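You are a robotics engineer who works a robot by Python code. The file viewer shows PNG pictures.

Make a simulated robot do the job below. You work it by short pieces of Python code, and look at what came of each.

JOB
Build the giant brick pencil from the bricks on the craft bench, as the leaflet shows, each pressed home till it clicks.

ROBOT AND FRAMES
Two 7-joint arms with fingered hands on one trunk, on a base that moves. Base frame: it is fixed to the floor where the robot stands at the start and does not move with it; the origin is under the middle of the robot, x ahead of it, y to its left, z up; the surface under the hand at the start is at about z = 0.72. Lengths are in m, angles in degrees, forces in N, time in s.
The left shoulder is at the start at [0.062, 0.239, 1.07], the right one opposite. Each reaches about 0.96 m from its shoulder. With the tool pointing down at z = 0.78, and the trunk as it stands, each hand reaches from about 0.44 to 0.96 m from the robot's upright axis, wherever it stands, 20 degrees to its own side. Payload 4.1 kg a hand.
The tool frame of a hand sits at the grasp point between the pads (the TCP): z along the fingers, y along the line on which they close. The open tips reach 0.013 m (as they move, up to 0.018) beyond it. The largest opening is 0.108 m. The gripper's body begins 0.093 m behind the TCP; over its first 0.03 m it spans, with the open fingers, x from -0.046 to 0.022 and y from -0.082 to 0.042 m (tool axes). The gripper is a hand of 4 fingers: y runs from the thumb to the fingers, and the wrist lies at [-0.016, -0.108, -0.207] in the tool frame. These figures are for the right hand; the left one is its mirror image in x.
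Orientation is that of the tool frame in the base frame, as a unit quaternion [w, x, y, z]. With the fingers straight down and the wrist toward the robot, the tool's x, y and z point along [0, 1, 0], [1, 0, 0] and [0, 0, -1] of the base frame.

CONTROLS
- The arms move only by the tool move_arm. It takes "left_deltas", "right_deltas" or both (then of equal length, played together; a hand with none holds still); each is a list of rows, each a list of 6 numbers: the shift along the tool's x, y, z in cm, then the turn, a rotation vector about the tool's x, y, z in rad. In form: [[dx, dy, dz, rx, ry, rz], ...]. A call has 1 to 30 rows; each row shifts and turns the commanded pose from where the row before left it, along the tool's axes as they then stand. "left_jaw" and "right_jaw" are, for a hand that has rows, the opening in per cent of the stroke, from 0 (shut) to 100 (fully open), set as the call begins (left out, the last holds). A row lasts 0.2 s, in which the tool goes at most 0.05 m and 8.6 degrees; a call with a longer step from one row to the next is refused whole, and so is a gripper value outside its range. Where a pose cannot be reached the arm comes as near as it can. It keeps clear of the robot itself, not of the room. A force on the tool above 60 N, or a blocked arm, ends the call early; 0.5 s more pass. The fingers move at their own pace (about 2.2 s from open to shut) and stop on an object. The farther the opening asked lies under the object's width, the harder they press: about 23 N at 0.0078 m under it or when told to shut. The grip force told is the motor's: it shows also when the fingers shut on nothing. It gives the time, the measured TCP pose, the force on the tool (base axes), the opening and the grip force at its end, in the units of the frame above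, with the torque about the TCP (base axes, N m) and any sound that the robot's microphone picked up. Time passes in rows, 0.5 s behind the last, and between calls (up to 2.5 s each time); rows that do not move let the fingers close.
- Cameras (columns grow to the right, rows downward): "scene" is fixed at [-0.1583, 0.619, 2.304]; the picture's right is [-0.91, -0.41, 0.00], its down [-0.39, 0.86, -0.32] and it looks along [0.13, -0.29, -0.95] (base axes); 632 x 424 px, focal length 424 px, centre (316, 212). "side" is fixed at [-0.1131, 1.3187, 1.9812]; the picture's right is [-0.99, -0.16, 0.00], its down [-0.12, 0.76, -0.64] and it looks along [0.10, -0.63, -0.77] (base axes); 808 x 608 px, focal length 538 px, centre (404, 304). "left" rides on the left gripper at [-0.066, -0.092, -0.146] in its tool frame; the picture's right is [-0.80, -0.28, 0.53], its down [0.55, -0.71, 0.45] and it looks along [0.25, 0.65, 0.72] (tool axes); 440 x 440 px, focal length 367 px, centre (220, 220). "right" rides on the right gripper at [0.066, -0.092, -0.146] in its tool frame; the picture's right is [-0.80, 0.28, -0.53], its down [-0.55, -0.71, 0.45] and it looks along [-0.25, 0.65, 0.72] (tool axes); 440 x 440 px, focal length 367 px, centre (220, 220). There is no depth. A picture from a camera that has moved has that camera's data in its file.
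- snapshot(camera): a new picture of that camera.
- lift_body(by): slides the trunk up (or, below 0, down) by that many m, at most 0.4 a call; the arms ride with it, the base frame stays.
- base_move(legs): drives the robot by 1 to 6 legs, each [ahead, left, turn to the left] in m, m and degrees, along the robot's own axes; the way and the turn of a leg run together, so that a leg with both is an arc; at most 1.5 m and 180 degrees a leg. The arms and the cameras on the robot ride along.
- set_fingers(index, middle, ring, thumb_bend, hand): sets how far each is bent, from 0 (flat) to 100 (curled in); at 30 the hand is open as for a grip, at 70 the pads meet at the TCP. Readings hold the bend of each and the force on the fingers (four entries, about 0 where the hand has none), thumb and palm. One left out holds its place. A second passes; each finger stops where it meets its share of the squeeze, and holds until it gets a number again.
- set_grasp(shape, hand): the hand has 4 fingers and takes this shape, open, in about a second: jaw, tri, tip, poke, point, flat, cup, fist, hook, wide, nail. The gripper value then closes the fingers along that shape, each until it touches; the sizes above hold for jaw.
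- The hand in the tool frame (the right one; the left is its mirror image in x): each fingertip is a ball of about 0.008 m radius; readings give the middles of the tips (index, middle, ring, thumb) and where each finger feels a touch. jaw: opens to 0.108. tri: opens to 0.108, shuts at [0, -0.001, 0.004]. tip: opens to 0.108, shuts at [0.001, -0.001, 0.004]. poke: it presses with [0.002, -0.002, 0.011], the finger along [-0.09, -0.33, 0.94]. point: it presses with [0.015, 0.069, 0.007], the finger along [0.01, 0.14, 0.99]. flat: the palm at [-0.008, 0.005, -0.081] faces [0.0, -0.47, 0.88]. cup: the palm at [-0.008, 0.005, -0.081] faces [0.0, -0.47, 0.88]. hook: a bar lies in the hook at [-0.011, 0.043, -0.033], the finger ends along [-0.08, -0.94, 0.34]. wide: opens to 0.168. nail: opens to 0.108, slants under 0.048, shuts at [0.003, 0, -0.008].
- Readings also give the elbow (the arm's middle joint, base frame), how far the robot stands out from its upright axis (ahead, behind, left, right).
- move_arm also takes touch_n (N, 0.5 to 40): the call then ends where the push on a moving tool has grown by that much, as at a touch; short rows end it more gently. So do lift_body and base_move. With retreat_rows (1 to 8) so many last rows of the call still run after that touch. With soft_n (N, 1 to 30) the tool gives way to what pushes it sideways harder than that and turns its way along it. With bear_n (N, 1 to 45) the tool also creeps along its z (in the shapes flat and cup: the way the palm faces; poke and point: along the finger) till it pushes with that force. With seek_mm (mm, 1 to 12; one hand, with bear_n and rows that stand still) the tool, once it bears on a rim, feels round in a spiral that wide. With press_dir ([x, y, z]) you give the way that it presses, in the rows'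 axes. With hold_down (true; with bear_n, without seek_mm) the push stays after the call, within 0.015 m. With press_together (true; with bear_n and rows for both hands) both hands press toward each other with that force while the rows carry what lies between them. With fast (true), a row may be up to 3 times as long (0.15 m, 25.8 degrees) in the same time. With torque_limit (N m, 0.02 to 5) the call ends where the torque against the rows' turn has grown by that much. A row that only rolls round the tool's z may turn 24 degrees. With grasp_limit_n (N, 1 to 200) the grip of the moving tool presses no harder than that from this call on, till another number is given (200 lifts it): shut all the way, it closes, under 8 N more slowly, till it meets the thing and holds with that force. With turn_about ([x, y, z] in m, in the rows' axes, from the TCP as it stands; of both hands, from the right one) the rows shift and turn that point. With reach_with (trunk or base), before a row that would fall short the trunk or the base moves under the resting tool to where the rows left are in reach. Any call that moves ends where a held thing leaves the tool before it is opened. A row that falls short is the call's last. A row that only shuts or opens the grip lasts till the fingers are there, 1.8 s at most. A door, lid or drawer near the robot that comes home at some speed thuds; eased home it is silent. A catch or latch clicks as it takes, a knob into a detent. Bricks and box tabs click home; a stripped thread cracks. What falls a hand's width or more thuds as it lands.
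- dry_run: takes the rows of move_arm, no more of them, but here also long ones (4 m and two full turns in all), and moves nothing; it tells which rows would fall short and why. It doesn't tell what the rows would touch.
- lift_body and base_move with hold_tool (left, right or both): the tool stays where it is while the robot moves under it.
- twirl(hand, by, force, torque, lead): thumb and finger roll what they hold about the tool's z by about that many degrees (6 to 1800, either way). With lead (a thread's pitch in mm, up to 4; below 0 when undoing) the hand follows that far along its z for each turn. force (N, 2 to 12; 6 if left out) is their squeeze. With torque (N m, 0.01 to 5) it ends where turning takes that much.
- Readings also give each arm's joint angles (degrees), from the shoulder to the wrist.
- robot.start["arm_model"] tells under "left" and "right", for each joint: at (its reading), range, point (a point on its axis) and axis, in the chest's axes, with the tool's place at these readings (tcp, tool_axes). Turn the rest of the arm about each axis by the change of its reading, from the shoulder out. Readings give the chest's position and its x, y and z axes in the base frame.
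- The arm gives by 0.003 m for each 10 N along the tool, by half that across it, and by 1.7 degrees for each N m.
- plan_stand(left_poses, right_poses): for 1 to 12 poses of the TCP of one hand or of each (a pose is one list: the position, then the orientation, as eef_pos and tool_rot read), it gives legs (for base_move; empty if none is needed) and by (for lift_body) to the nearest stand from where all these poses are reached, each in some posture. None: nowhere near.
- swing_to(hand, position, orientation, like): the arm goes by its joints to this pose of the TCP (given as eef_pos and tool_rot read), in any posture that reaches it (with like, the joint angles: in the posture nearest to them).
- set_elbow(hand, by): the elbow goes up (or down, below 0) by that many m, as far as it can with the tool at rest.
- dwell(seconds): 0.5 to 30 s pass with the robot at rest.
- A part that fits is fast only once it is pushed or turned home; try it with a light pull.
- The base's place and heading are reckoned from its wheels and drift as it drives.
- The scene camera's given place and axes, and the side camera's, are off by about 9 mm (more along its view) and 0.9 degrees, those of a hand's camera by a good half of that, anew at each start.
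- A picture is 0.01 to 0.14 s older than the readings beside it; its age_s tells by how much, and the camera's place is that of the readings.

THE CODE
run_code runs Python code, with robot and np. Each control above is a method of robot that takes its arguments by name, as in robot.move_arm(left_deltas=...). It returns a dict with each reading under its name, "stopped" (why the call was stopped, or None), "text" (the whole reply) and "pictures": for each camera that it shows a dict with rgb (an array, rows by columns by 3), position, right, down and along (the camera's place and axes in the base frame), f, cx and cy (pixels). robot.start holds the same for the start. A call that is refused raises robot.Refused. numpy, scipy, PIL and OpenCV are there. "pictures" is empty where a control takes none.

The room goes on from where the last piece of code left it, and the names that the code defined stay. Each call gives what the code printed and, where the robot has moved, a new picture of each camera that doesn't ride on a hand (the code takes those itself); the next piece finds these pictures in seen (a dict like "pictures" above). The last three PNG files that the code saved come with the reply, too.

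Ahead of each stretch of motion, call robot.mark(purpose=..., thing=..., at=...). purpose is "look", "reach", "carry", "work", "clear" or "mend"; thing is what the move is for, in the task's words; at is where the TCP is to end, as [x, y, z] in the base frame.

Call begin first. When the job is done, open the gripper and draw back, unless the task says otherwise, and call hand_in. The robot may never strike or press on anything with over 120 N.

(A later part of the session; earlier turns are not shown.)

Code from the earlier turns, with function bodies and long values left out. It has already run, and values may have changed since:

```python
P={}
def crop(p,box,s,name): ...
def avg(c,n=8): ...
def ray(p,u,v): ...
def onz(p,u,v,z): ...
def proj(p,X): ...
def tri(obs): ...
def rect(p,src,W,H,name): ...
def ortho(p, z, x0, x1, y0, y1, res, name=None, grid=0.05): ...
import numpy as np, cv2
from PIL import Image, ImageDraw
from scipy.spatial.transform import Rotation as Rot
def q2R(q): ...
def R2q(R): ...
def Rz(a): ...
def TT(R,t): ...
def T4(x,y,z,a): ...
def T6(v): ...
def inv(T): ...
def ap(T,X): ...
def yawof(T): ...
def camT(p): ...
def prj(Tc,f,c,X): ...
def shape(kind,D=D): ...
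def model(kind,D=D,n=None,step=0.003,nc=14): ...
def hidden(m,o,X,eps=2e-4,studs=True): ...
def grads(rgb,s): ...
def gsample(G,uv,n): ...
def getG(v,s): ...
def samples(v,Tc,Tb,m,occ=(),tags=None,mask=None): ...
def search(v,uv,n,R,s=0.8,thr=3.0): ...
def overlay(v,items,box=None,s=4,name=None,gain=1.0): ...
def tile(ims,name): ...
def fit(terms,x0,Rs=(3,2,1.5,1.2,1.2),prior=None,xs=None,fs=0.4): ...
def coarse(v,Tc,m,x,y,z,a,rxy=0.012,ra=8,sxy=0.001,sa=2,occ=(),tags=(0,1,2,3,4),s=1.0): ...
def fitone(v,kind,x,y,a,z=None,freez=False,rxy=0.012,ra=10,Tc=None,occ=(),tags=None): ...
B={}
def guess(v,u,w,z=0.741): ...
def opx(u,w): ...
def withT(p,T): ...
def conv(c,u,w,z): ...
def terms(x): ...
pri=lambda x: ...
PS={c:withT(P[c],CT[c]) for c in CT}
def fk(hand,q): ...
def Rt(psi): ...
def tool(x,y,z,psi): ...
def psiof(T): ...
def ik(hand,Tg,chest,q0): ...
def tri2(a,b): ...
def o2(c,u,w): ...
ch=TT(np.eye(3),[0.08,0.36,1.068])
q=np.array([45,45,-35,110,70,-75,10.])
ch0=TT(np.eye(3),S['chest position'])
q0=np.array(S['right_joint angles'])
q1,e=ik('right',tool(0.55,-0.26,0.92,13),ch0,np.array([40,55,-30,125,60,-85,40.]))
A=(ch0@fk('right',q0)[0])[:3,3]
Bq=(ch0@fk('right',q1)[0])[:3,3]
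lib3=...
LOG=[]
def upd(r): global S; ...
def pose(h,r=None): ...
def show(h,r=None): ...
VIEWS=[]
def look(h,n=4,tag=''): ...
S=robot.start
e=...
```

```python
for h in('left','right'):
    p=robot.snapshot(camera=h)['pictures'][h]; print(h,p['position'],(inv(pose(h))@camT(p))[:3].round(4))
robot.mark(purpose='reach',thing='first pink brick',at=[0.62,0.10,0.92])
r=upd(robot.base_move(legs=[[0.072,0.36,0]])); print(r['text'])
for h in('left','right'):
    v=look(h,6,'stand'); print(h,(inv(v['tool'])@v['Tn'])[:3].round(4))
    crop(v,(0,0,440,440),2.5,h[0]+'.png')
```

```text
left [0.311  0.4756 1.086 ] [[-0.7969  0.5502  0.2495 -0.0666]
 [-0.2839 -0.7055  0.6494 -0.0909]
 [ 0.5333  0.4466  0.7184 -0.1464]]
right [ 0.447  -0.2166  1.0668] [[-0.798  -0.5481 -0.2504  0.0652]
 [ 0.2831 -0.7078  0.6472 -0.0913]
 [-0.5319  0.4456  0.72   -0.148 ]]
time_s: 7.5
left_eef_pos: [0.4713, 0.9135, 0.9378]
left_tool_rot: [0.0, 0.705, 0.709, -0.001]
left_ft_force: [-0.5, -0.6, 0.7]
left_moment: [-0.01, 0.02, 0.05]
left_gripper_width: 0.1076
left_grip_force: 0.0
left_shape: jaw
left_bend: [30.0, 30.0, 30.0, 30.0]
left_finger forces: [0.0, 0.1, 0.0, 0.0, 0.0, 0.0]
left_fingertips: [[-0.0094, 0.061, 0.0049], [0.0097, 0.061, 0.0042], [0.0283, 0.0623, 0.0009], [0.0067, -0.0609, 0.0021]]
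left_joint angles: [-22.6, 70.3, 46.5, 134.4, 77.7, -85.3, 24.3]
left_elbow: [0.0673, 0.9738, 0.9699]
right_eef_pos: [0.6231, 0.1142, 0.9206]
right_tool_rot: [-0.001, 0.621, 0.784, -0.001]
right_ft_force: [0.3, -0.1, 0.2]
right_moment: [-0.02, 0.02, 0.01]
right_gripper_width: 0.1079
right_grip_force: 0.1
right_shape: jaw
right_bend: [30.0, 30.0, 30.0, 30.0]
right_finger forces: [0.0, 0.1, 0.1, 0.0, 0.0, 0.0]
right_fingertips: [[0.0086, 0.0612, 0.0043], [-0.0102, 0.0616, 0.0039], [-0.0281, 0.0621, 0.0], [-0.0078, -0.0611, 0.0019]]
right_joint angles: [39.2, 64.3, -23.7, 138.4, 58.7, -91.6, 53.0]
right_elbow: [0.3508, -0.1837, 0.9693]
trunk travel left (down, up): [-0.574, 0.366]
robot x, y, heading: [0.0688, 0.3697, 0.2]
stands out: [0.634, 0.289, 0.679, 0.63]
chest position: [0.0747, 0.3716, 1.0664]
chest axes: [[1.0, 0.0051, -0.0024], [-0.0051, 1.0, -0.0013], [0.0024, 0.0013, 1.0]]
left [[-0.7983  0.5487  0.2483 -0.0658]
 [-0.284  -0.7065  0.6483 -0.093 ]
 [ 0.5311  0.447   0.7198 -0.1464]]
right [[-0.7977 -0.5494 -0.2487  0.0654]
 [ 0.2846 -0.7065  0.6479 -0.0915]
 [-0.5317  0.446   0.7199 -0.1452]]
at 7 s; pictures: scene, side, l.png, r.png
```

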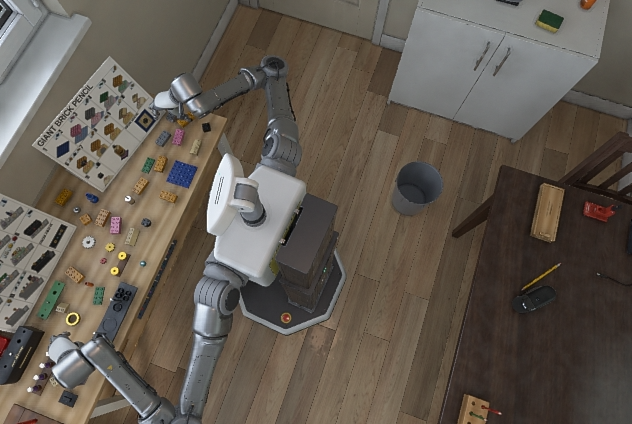

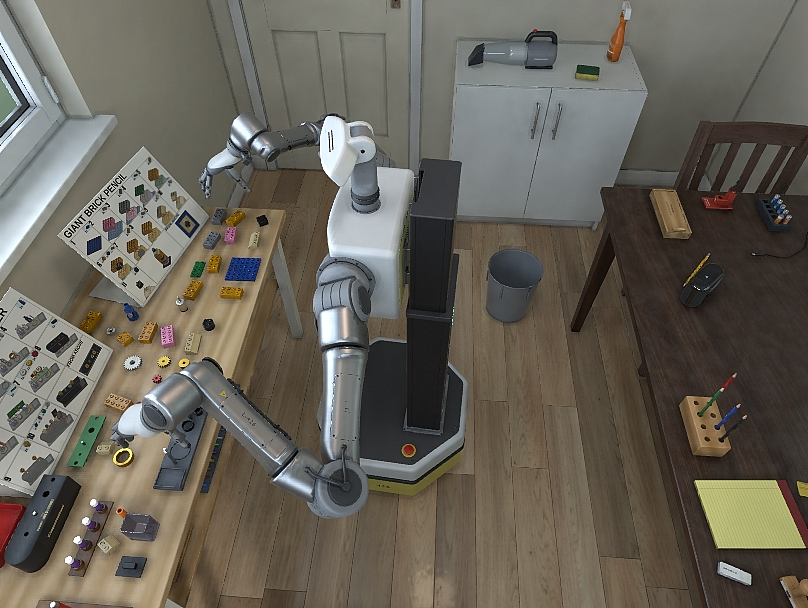

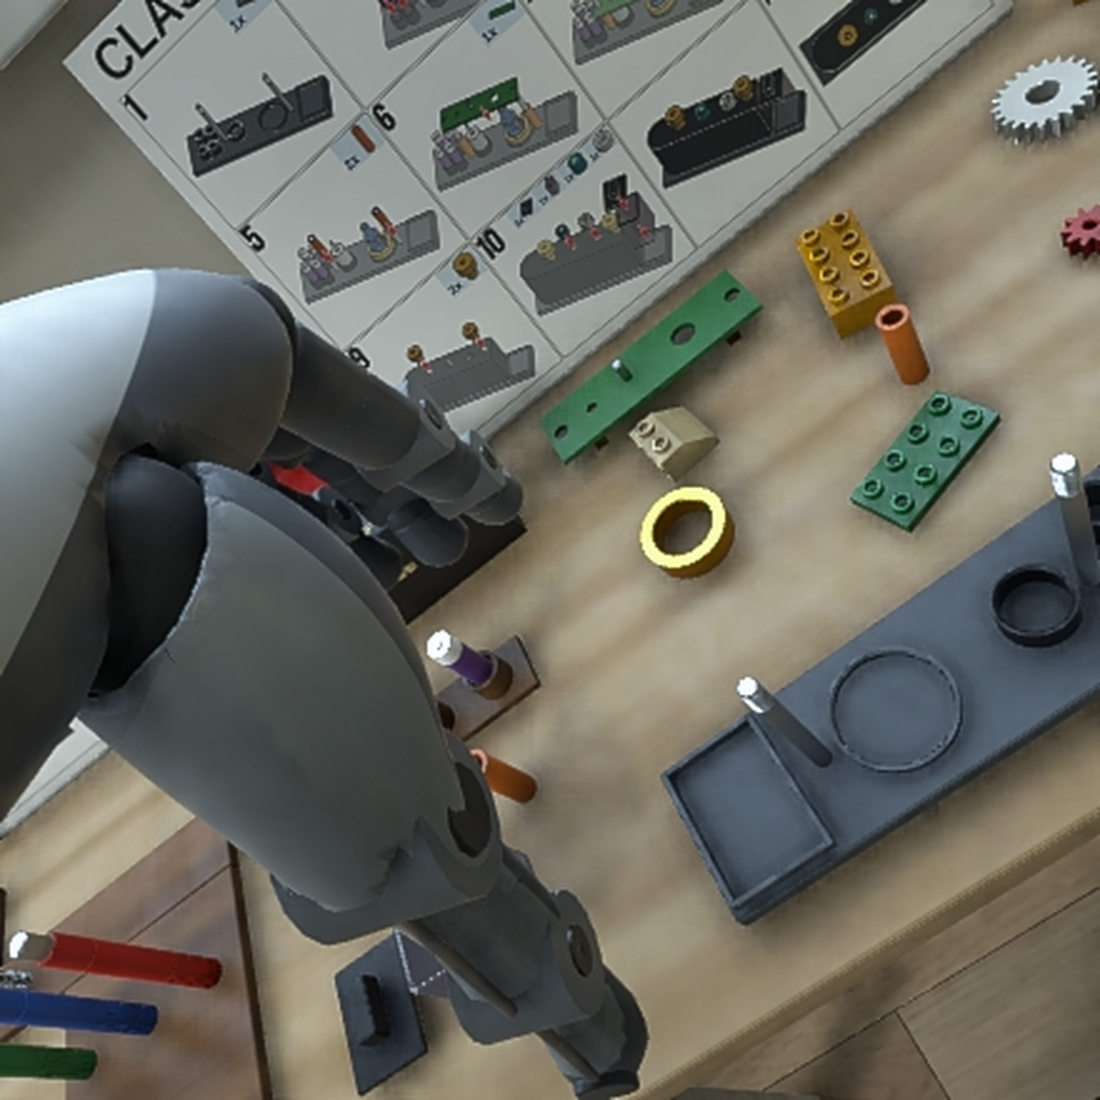

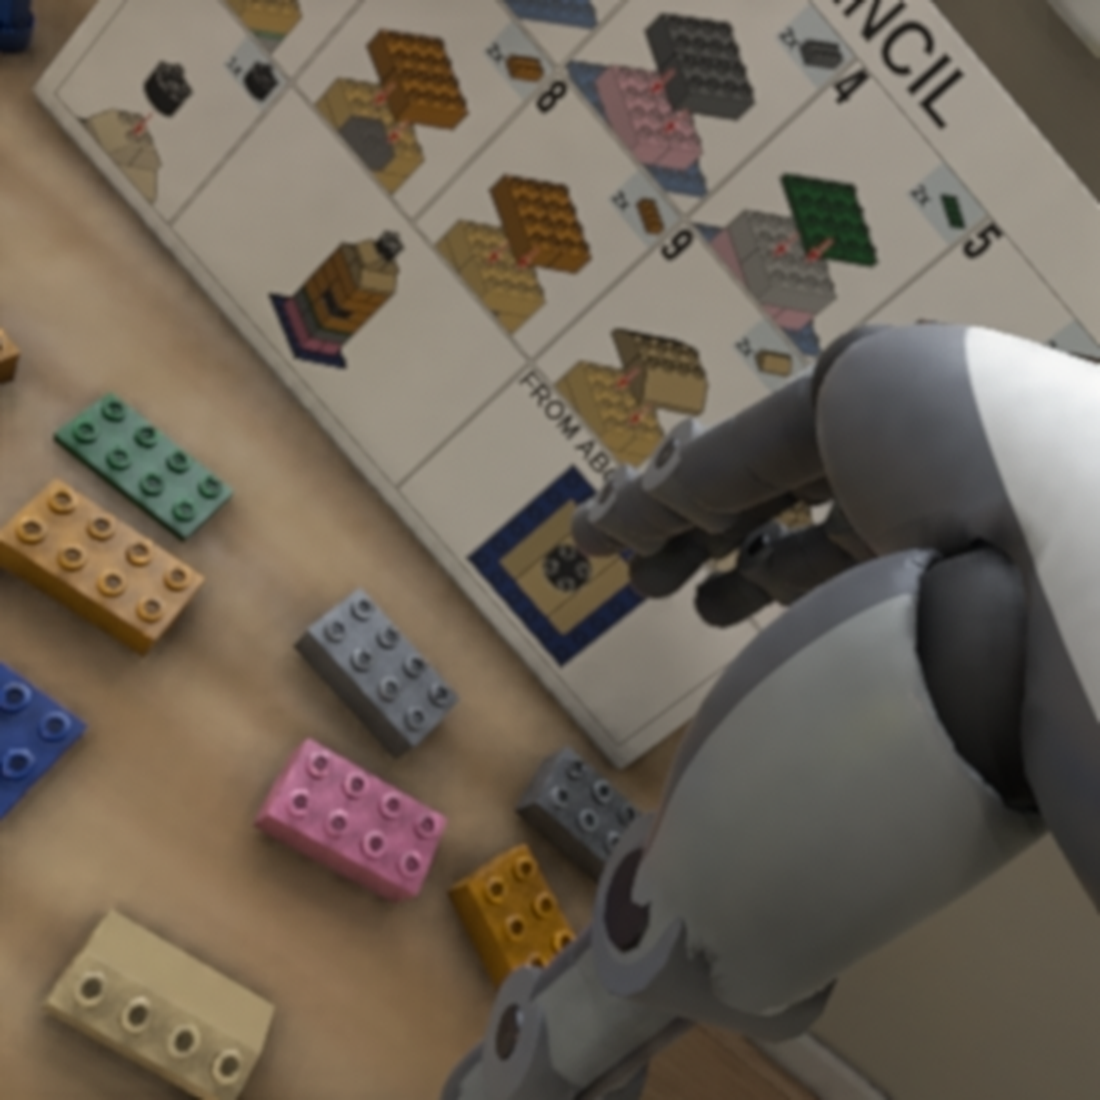

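```python
lib4=r'''
_R=np.array([[-0.7977,-0.5495,-0.2488],[0.2838,-0.7060,0.6488],[-0.5322,0.4468,0.7191]]);_U,_,_V=np.linalg.svd(_R);_R=_U@_V
MOUNT={'right':TT(_R,[0.066,-0.0918,-0.146])}
_M=np.diag([-1,1,1.]); MOUNT['left']=TT(_M@_R@np.diag([-1,1,1.]),[-0.066,-0.0918,-0.146])
CAL={'left':np.zeros(6),'right':np.zeros(6)}   # correction in the tool frame
def camof(v,cal=None):
    h=v['hand']; return v['tl']@T6(CAL[h] if cal is None else cal)@MOUNT[h]
def now(h):
    p=robot.snapshot(camera=h)['pictures'][h]; return camT(p)@inv(MOUNT[h])
def handmask(v):
    h=v['hand']; sx=1 if h=='right' else -1; Tc=T6(CAL[h])@MOUNT[h]; m=np.zeros((440,440),np.uint8)
    def cap(A,B,r0,r1):
        for s in np.linspace(0,1,14):
            X=A+(B-A)*s; Y=ap(inv(Tc),X); u=Y[:2]/Y[2]*v['f']+220; cv2.circle(m,(int(u[0]),int(u[1])),int((r0+(r1-r0)*s)*v['f']/Y[2]*np.linalg.norm(Y)/Y[2]+1),1,-1)
    t=v['tips']
    for i,x in enumerate([0.009,-0.01,-0.028]):
        K=np.array([sx*x,0.028,-0.075]); mid=(t[i]+K)/2+np.array([0,0.008,0]); cap(t[i],mid,0.0085,0.012); cap(mid,K,0.012,0.014)
    K=np.array([sx*-0.002,-0.035,-0.085]); mid=t[3]*0.55+K*0.45+np.array([0,-0.008,0]); cap(t[3],mid,0.0085,0.014); cap(mid,K,0.014,0.026)
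    poly=np.array([[440,135],[350,126],[322,150],[326,210],[352,232],[375,300],[440,330]])
    if sx<0: poly[:,0]=440-poly[:,0]
    cv2.fillPoly(m,[poly],1); return m>0
def look(h,n=4,tag=''):
    p=avg(h,n); p['hand']=h; p['tool']=pose(h); p['Tn']=camT(p); p['tl']=p['Tn']@inv(MOUNT[h]); p['tag']=tag; p['tips']=np.array(S[h+'_fingertips']); p['id']=len(VIEWS); p['mask']=handmask(p); VIEWS.append(p); return p
def showmask(v,s=2):
    im=cv2.resize(v['rgb'],None,fx=s,fy=s,interpolation=cv2.INTER_CUBIC); m=cv2.resize(v['mask'].astype(np.uint8),None,fx=s,fy=s)
    cs,_=cv2.findContours(m,cv2.RETR_LIST,cv2.CHAIN_APPROX_NONE); cv2.drawContours(im,cs,-1,(255,0,0),1)
    Tc=T6(CAL[v['hand']])@MOUNT[v['hand']]
    for t in v['tips']:
        Y=ap(inv(Tc),t);u=(Y[:2]/Y[2]*v['f']+220)*s; cv2.circle(im,(int(u[0]),int(u[1])),int(0.008*v['f']/Y[2]*s),(0,255,255),1)
    return Image.fromarray(im)
'''
open('lib4.py','w').write(lib4); exec(lib4)
print(MOUNT['left'].round(4))
for v in VIEWS: v['tl']=v['Tn']@inv(MOUNT[v['hand']]); v['mask']=handmask(v); print(v['hand'],v['tl'][:3,3].round(4),v['tool'][:3,3],np.degrees(v['tl'][:2,2]).round(2),round(psiof(v['tl']),2))
r=upd(robot.set_grasp(shape='tri',hand='right')); print(r['right_fingertips'],r['right_bend'],r['right_gripper_width'])
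v=look('right',6,'stand tri')
tile([showmask(VIEWS[2]),showmask(v)],'a.png')
ims=[]
for n in ['pinkA','greyA','greenA','Y2','T1']:
    q=B[n]['pose']; xx,info=fitone(v,B[n]['kind'],q[0],q[1],q[3],rxy=0.02,ra=4,freez=True,Tc=camof(v)); print(n,xx.round(4),(xx-q).round(4),info)
for n in ['Y7','greenB','S1']:
    q=B[n]['pose']; xx,info=fitone(VIEWS[2],B[n]['kind'],q[0],q[1],q[3],rxy=0.02,ra=4,freez=True,Tc=camof(VIEWS[2])); print(n,xx.round(4),(xx-q).round(4),info)
```

```text
[[-0.7976  0.5494  0.2489 -0.066 ]
 [-0.2839 -0.706   0.6488 -0.0918]
 [ 0.5322  0.4469  0.7191 -0.146 ]
 [ 0.      0.      0.      1.    ]]
left [0.4029 0.542  0.94  ] [0.4021 0.5416 0.9376] [0.01 0.02] -0.02
right [0.5606 0.045  1.0279] [0.56   0.0441 1.0283] [-0.06 -0.06] 0.11
left [0.47   0.9136 0.938 ] [0.4713 0.9135 0.9378] [-0.12 -0.14] 0.34
right [0.6234 0.1137 0.9197] [0.6231 0.1142 0.9206] [-0.23 -0.03] 13.24
[[0.0088, 0.0606, 0.0042], [-0.0102, 0.0616, 0.0039], [-0.0269, -0.008, -0.054], [-0.0078, -0.0611, 0.0019]] [30.0, 30.0, 92.0, 31.0] 0.1055
pinkA [  0.6672   0.1044   0.717  103.1297] [-0.0039  0.0001 -0.003   0.0661] {'n': 269, 'med': 0.272, 'inl': 0.81}
greyA [ 0.7218  0.1353  0.7166 84.5795] [-0.0043 -0.0002 -0.0034 -0.1262] {'n': 271, 'med': 0.224, 'inl': 0.87}
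greenA [ 0.7214  0.2621  0.7178 95.58  ] [-0.0041 -0.008  -0.0022  0.1221] {'n': 236, 'med': 0.214, 'inl': 0.89}
Y2 [  0.6732   0.2378   0.7178 100.2245] [-0.0039 -0.0023 -0.0022  0.6416] {'n': 281, 'med': 0.281, 'inl': 0.86}
T1 [ 0.5827  0.1144  0.718  99.4765] [-3.1000e-03  5.0000e-04 -2.0000e-03  1.0953e+00] {'n': 209, 'med': 0.344, 'inl': 0.79}
Y7 [  0.7463   0.7655   0.7129 -11.2931] [ 3.700e-03  6.000e-04 -7.100e-03  7.062e-01] {'n': 305, 'med': 0.23, 'inl': 0.83}
greenB [  0.6256   0.7947   0.715  112.5644] [ 0.0026 -0.0016 -0.005   0.2751] {'n': 295, 'med': 0.183, 'inl': 0.95}
S1 [ 0.713   0.884   0.7195 12.0509] [-5.2000e-03  3.0000e-04 -5.0000e-04  1.4567e+00] {'n': 134, 'med': 0.2, 'inl': 0.9}
at 8 s; pictures: scene, side, a.png
```

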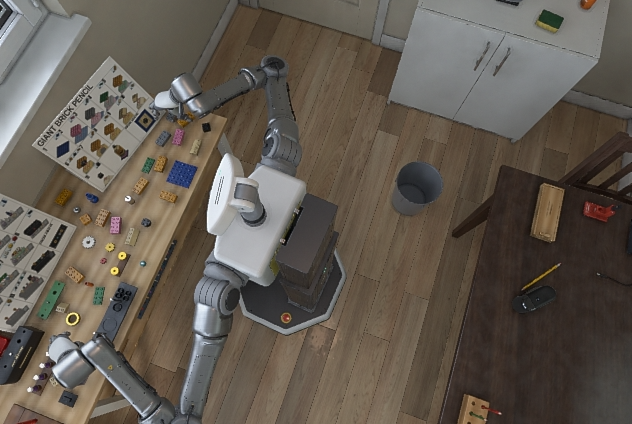

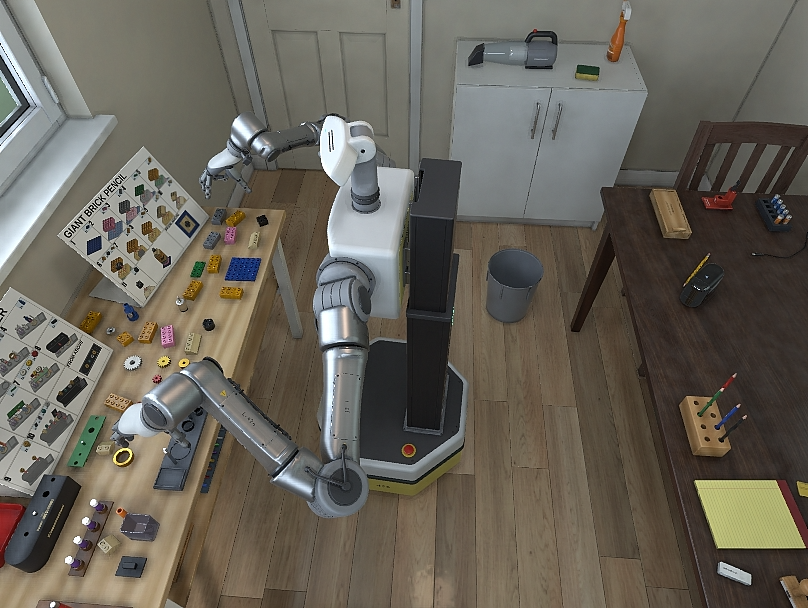

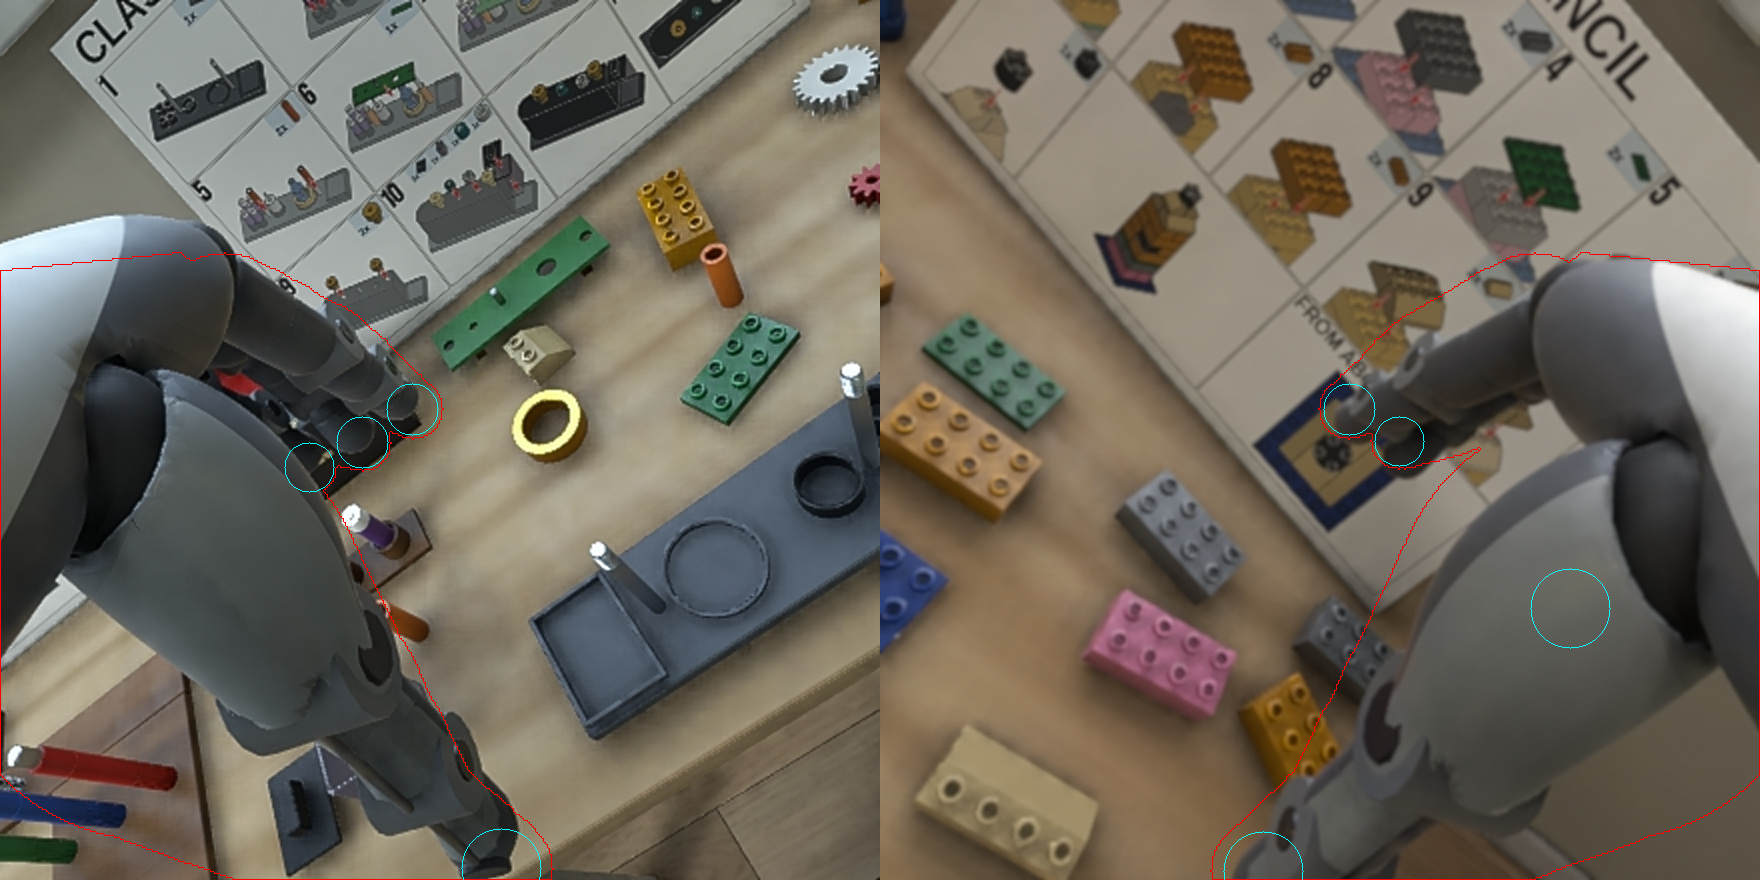

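```python
lib5=r'''
from scipy.spatial.transform import Slerp
def rows_from(Ts):
    out=[]
    for A,Bq in zip(Ts[:-1],Ts[1:]):
        d=inv(A)@Bq; out.append([float(a) for a in np.r_[d[:3,3]*100,Rot.from_matrix(d[:3,:3]).as_rotvec()]])
    return out
def path(T0,T1,via=(),vmax=0.042,wmax=7.5,rad=0.035,nmin=2,rot=(0.0,1.0),n=None):
    """smooth poses from T0 to T1 by way of the points via (corners rounded); the turn runs over the share rot of the way"""
    pts=[T0[:3,3]]+[np.array(p,float) for p in via]+[T1[:3,3]]; dense=[pts[0]]
    for i in range(1,len(pts)-1):
        a,b,c=pts[i-1],pts[i],pts[i+1]; la=np.linalg.norm(b-a);lc=np.linalg.norm(c-b)
        if la<1e-6 or lc<1e-6: continue
        ra=min(rad,la*(0.8 if i==1 else 0.5));rc=min(rad,lc*(0.8 if i==len(pts)-2 else 0.5))
        p0=b+(a-b)/la*ra;p2=b+(c-b)/lc*rc
        for s in np.linspace(0,1,12): dense.append((1-s)**2*p0+2*s*(1-s)*b+s*s*p2)
    dense.append(pts[-1]); dense=np.array(dense); L=np.r_[0,np.cumsum(np.linalg.norm(np.diff(dense,axis=0),axis=1)+1e-9)]
    rv=Rot.from_matrix(T0[:3,:3].T@T1[:3,:3]).as_rotvec(); ang=np.degrees(np.linalg.norm(rv))
    ss=np.linspace(0,1,400); rr=np.clip((ss-rot[0])/(rot[1]-rot[0]),0,1)
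    cost=np.r_[0,np.cumsum(np.maximum(np.diff(ss)*L[-1]/vmax,np.diff(rr)*ang/wmax)+1e-9)]
    if n is None: n=max(nmin,int(np.ceil(cost[-1]+ (1.6 if cost[-1]>1.5 else 0.5))))
    w=np.ones(n)
    if n>=4: w[0]=w[-1]=0.35; w[1]=w[-2]=0.85
    c=np.r_[0,np.cumsum(w)]/w.sum()*cost[-1]; s=np.interp(c,cost,ss); out=[]
    for si in s:
        p=[np.interp(si*L[-1],L,dense[:,k]) for k in range(3)]
        out.append(TT(T0[:3,:3]@Rot.from_rotvec(rv*np.interp(si,ss,rr)).as_matrix(),p))
    return out
def pct(w): return float(np.clip(w/0.108*100,0,100))
def go(h,T1,via=(),w=None,T0=None,pk={},still=0,**kw):
    T0=now(h) if T0 is None else T0; rows=rows_from(path(T0,T1,via,**pk))+[[0.]*6]*still
    a={h+'_deltas':rows}
    if w is not None: a[h+'_jaw']=pct(w)
    r=upd(robot.move_arm(**a,**kw)); T=now(h)
    print(f'{h} rows {len(rows)} t {r["time_s"]} pos',T[:3,3].round(4),'err mm',((T[:3,3]-T1[:3,3])*1000).round(1),'psi',round(psiof(T),2),'tilt',np.degrees(T[:2,2]).round(2),'F',r[h+'_ft_force'],'w',r[h+'_gripper_width'],'grip',r[h+'_grip_force'],'stop',r['stopped'])
    extra(r); return r
def extra(r):
    ex={k:v for k,v in r.items() if k not in robot.start}
    if ex: print('   extra',ex)
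    ls=[l for l in r['text'].split('\n') if l.split(':')[0] not in r]
    if ls: print('   text',ls)
'''
open('lib5.py','w').write(lib5); exec(lib5)
for n,xx in [('pinkA',[0.6672,0.1044,103.1]),('greyA',[0.7218,0.1353,84.6]),('greenA',[0.7214,0.2621,95.6]),('Y2',[0.6732,0.2378,100.2]),('T1',[0.5827,0.1144,99.5])]:
    B[n]['pose']=np.array([xx[0],xx[1],0.7175,xx[2]])
robot.mark(purpose='reach',thing='first pink brick',at=[0.667,0.104,0.775])
r=go('right',tool(0.667,0.104,0.775,13.1),w=0.042)
print(r['right_fingertips'],r['right_joint angles'])
v=look('right',6,'hover pinkA'); showmask(v,3).save('a.png')
```

```text
right rows 6 t 10.1 pos [0.6673 0.1039 0.7757] err mm [ 0.3 -0.1  0.7] psi 13.33 tilt [-0.15 -0.06] F [0.4, -0.1, 0.1] w 0.0434 grip 0.1 stop None
   extra {"right joints allow a turn about the tool's z of": [110.0, -220.0]}
[[0.0095, 0.0295, 0.0046], [-0.0096, 0.0264, 0.0048], [-0.0273, -0.0078, -0.0593], [-0.0025, -0.0277, 0.0031]] [28.4, 56.3, -33.8, 125.8, 39.6, -77.1, 44.9]
at 10 s; pictures: scene, side, a.png
```

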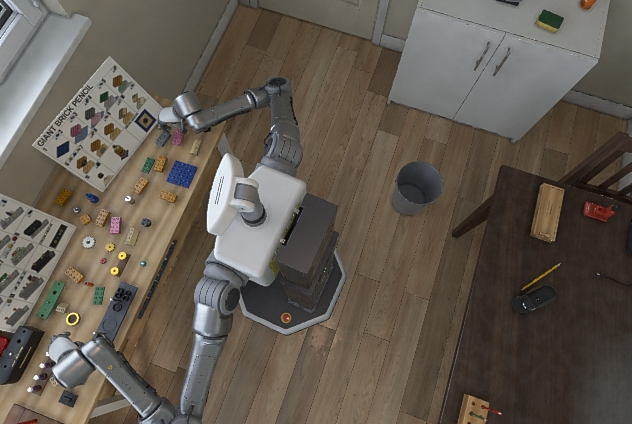

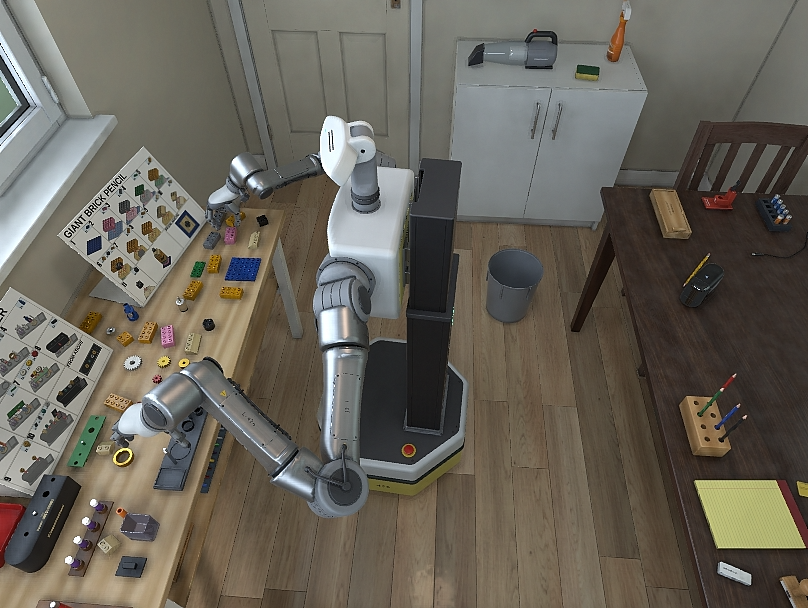

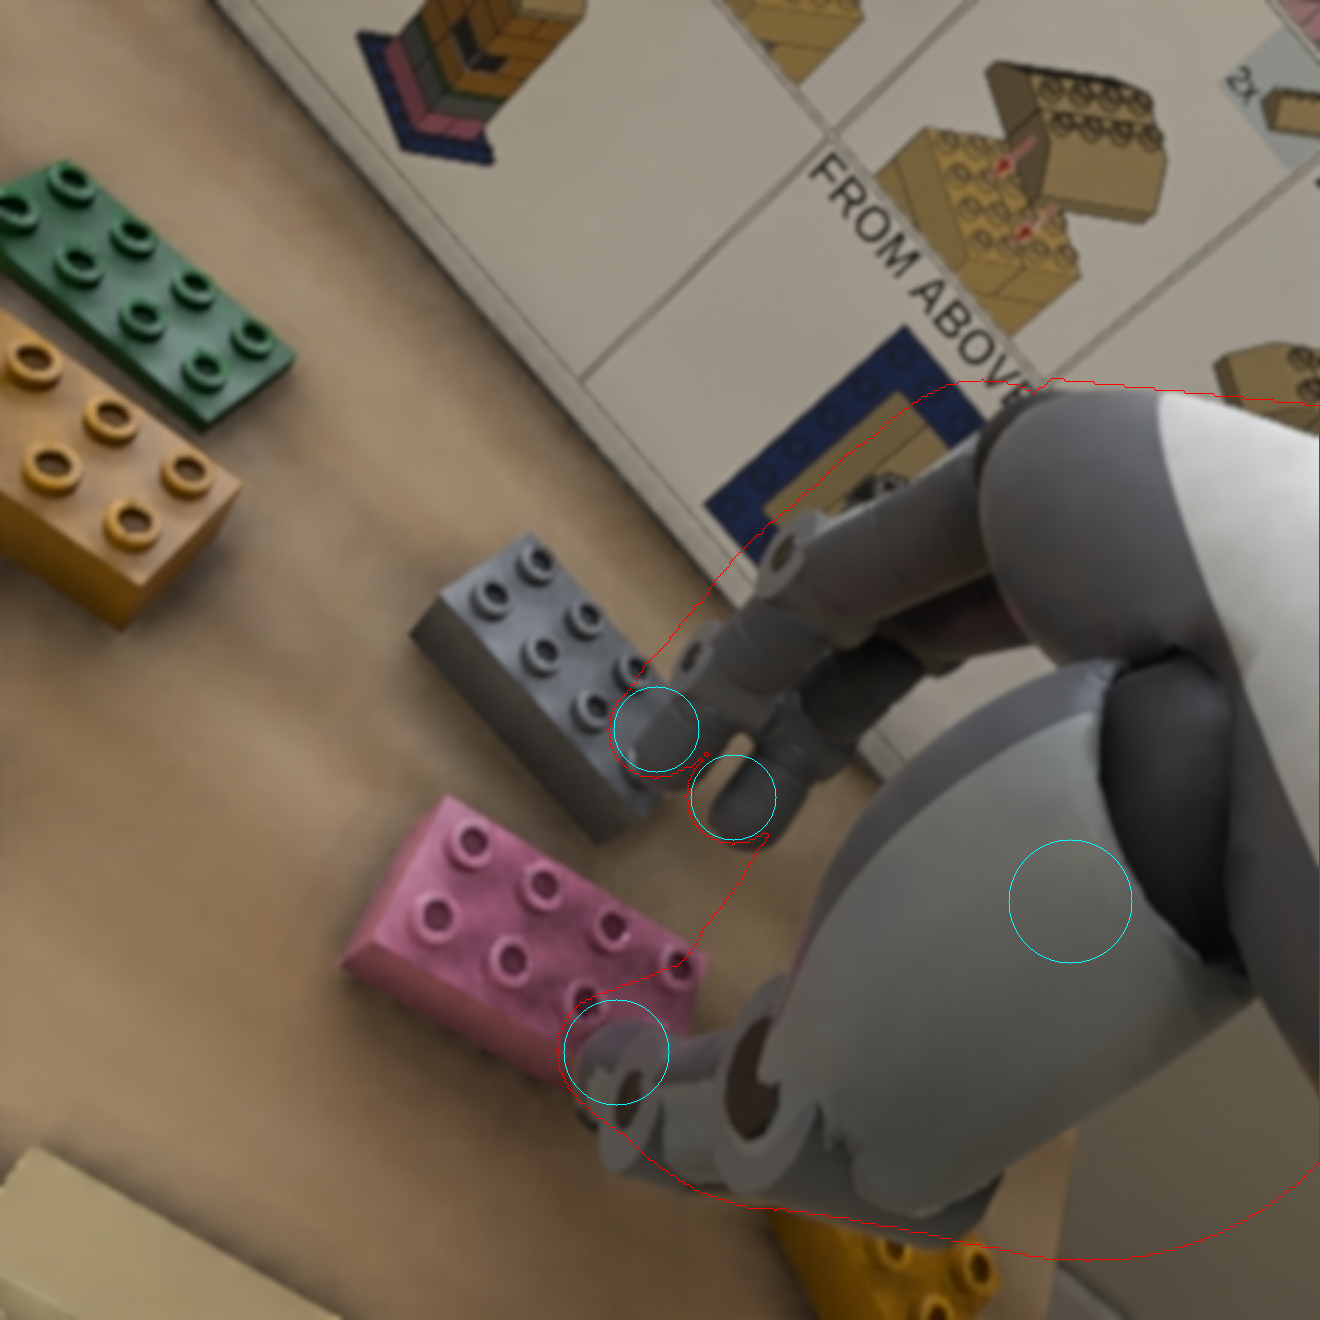

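```python
def zoom(v,box,s,g=1.6,grid=10):
    rgb=(255*(v['rgb']/255.)**(1/g)).astype(np.uint8)
    im=Image.fromarray(rgb).crop(box); im=im.resize((im.width*s,im.height*s),Image.BICUBIC); d=ImageDraw.Draw(im)
    for u in range(-(-box[0]//grid)*grid,box[2],grid):
        d.text(((u-box[0])*s+2,0),str(u),fill='yellow')
        for w in range(-(-box[1]//grid)*grid,box[3],grid):
            x=(u-box[0])*s;y=(w-box[1])*s; d.ellipse([x-1,y-1,x+1,y+1],fill='red')
    for w in range(-(-box[1]//grid)*grid,box[3],grid): d.text((0,(w-box[1])*s+2),str(w),fill='yellow')
    return im
tile([zoom(VIEWS[5],(195,210,285,300),9),zoom(VIEWS[5],(175,315,265,405),9)],'a.png')
tile([zoom(VIEWS[1],(220,170,320,260),9),zoom(VIEWS[4],(220,170,320,260),9)],'b.png')
tile([zoom(VIEWS[0],(120,160,220,250),9),zoom(VIEWS[2],(190,370,280,440),9)],'c.png')
```

```text
at 10 s; pictures: a.png, b.png, c.png
```

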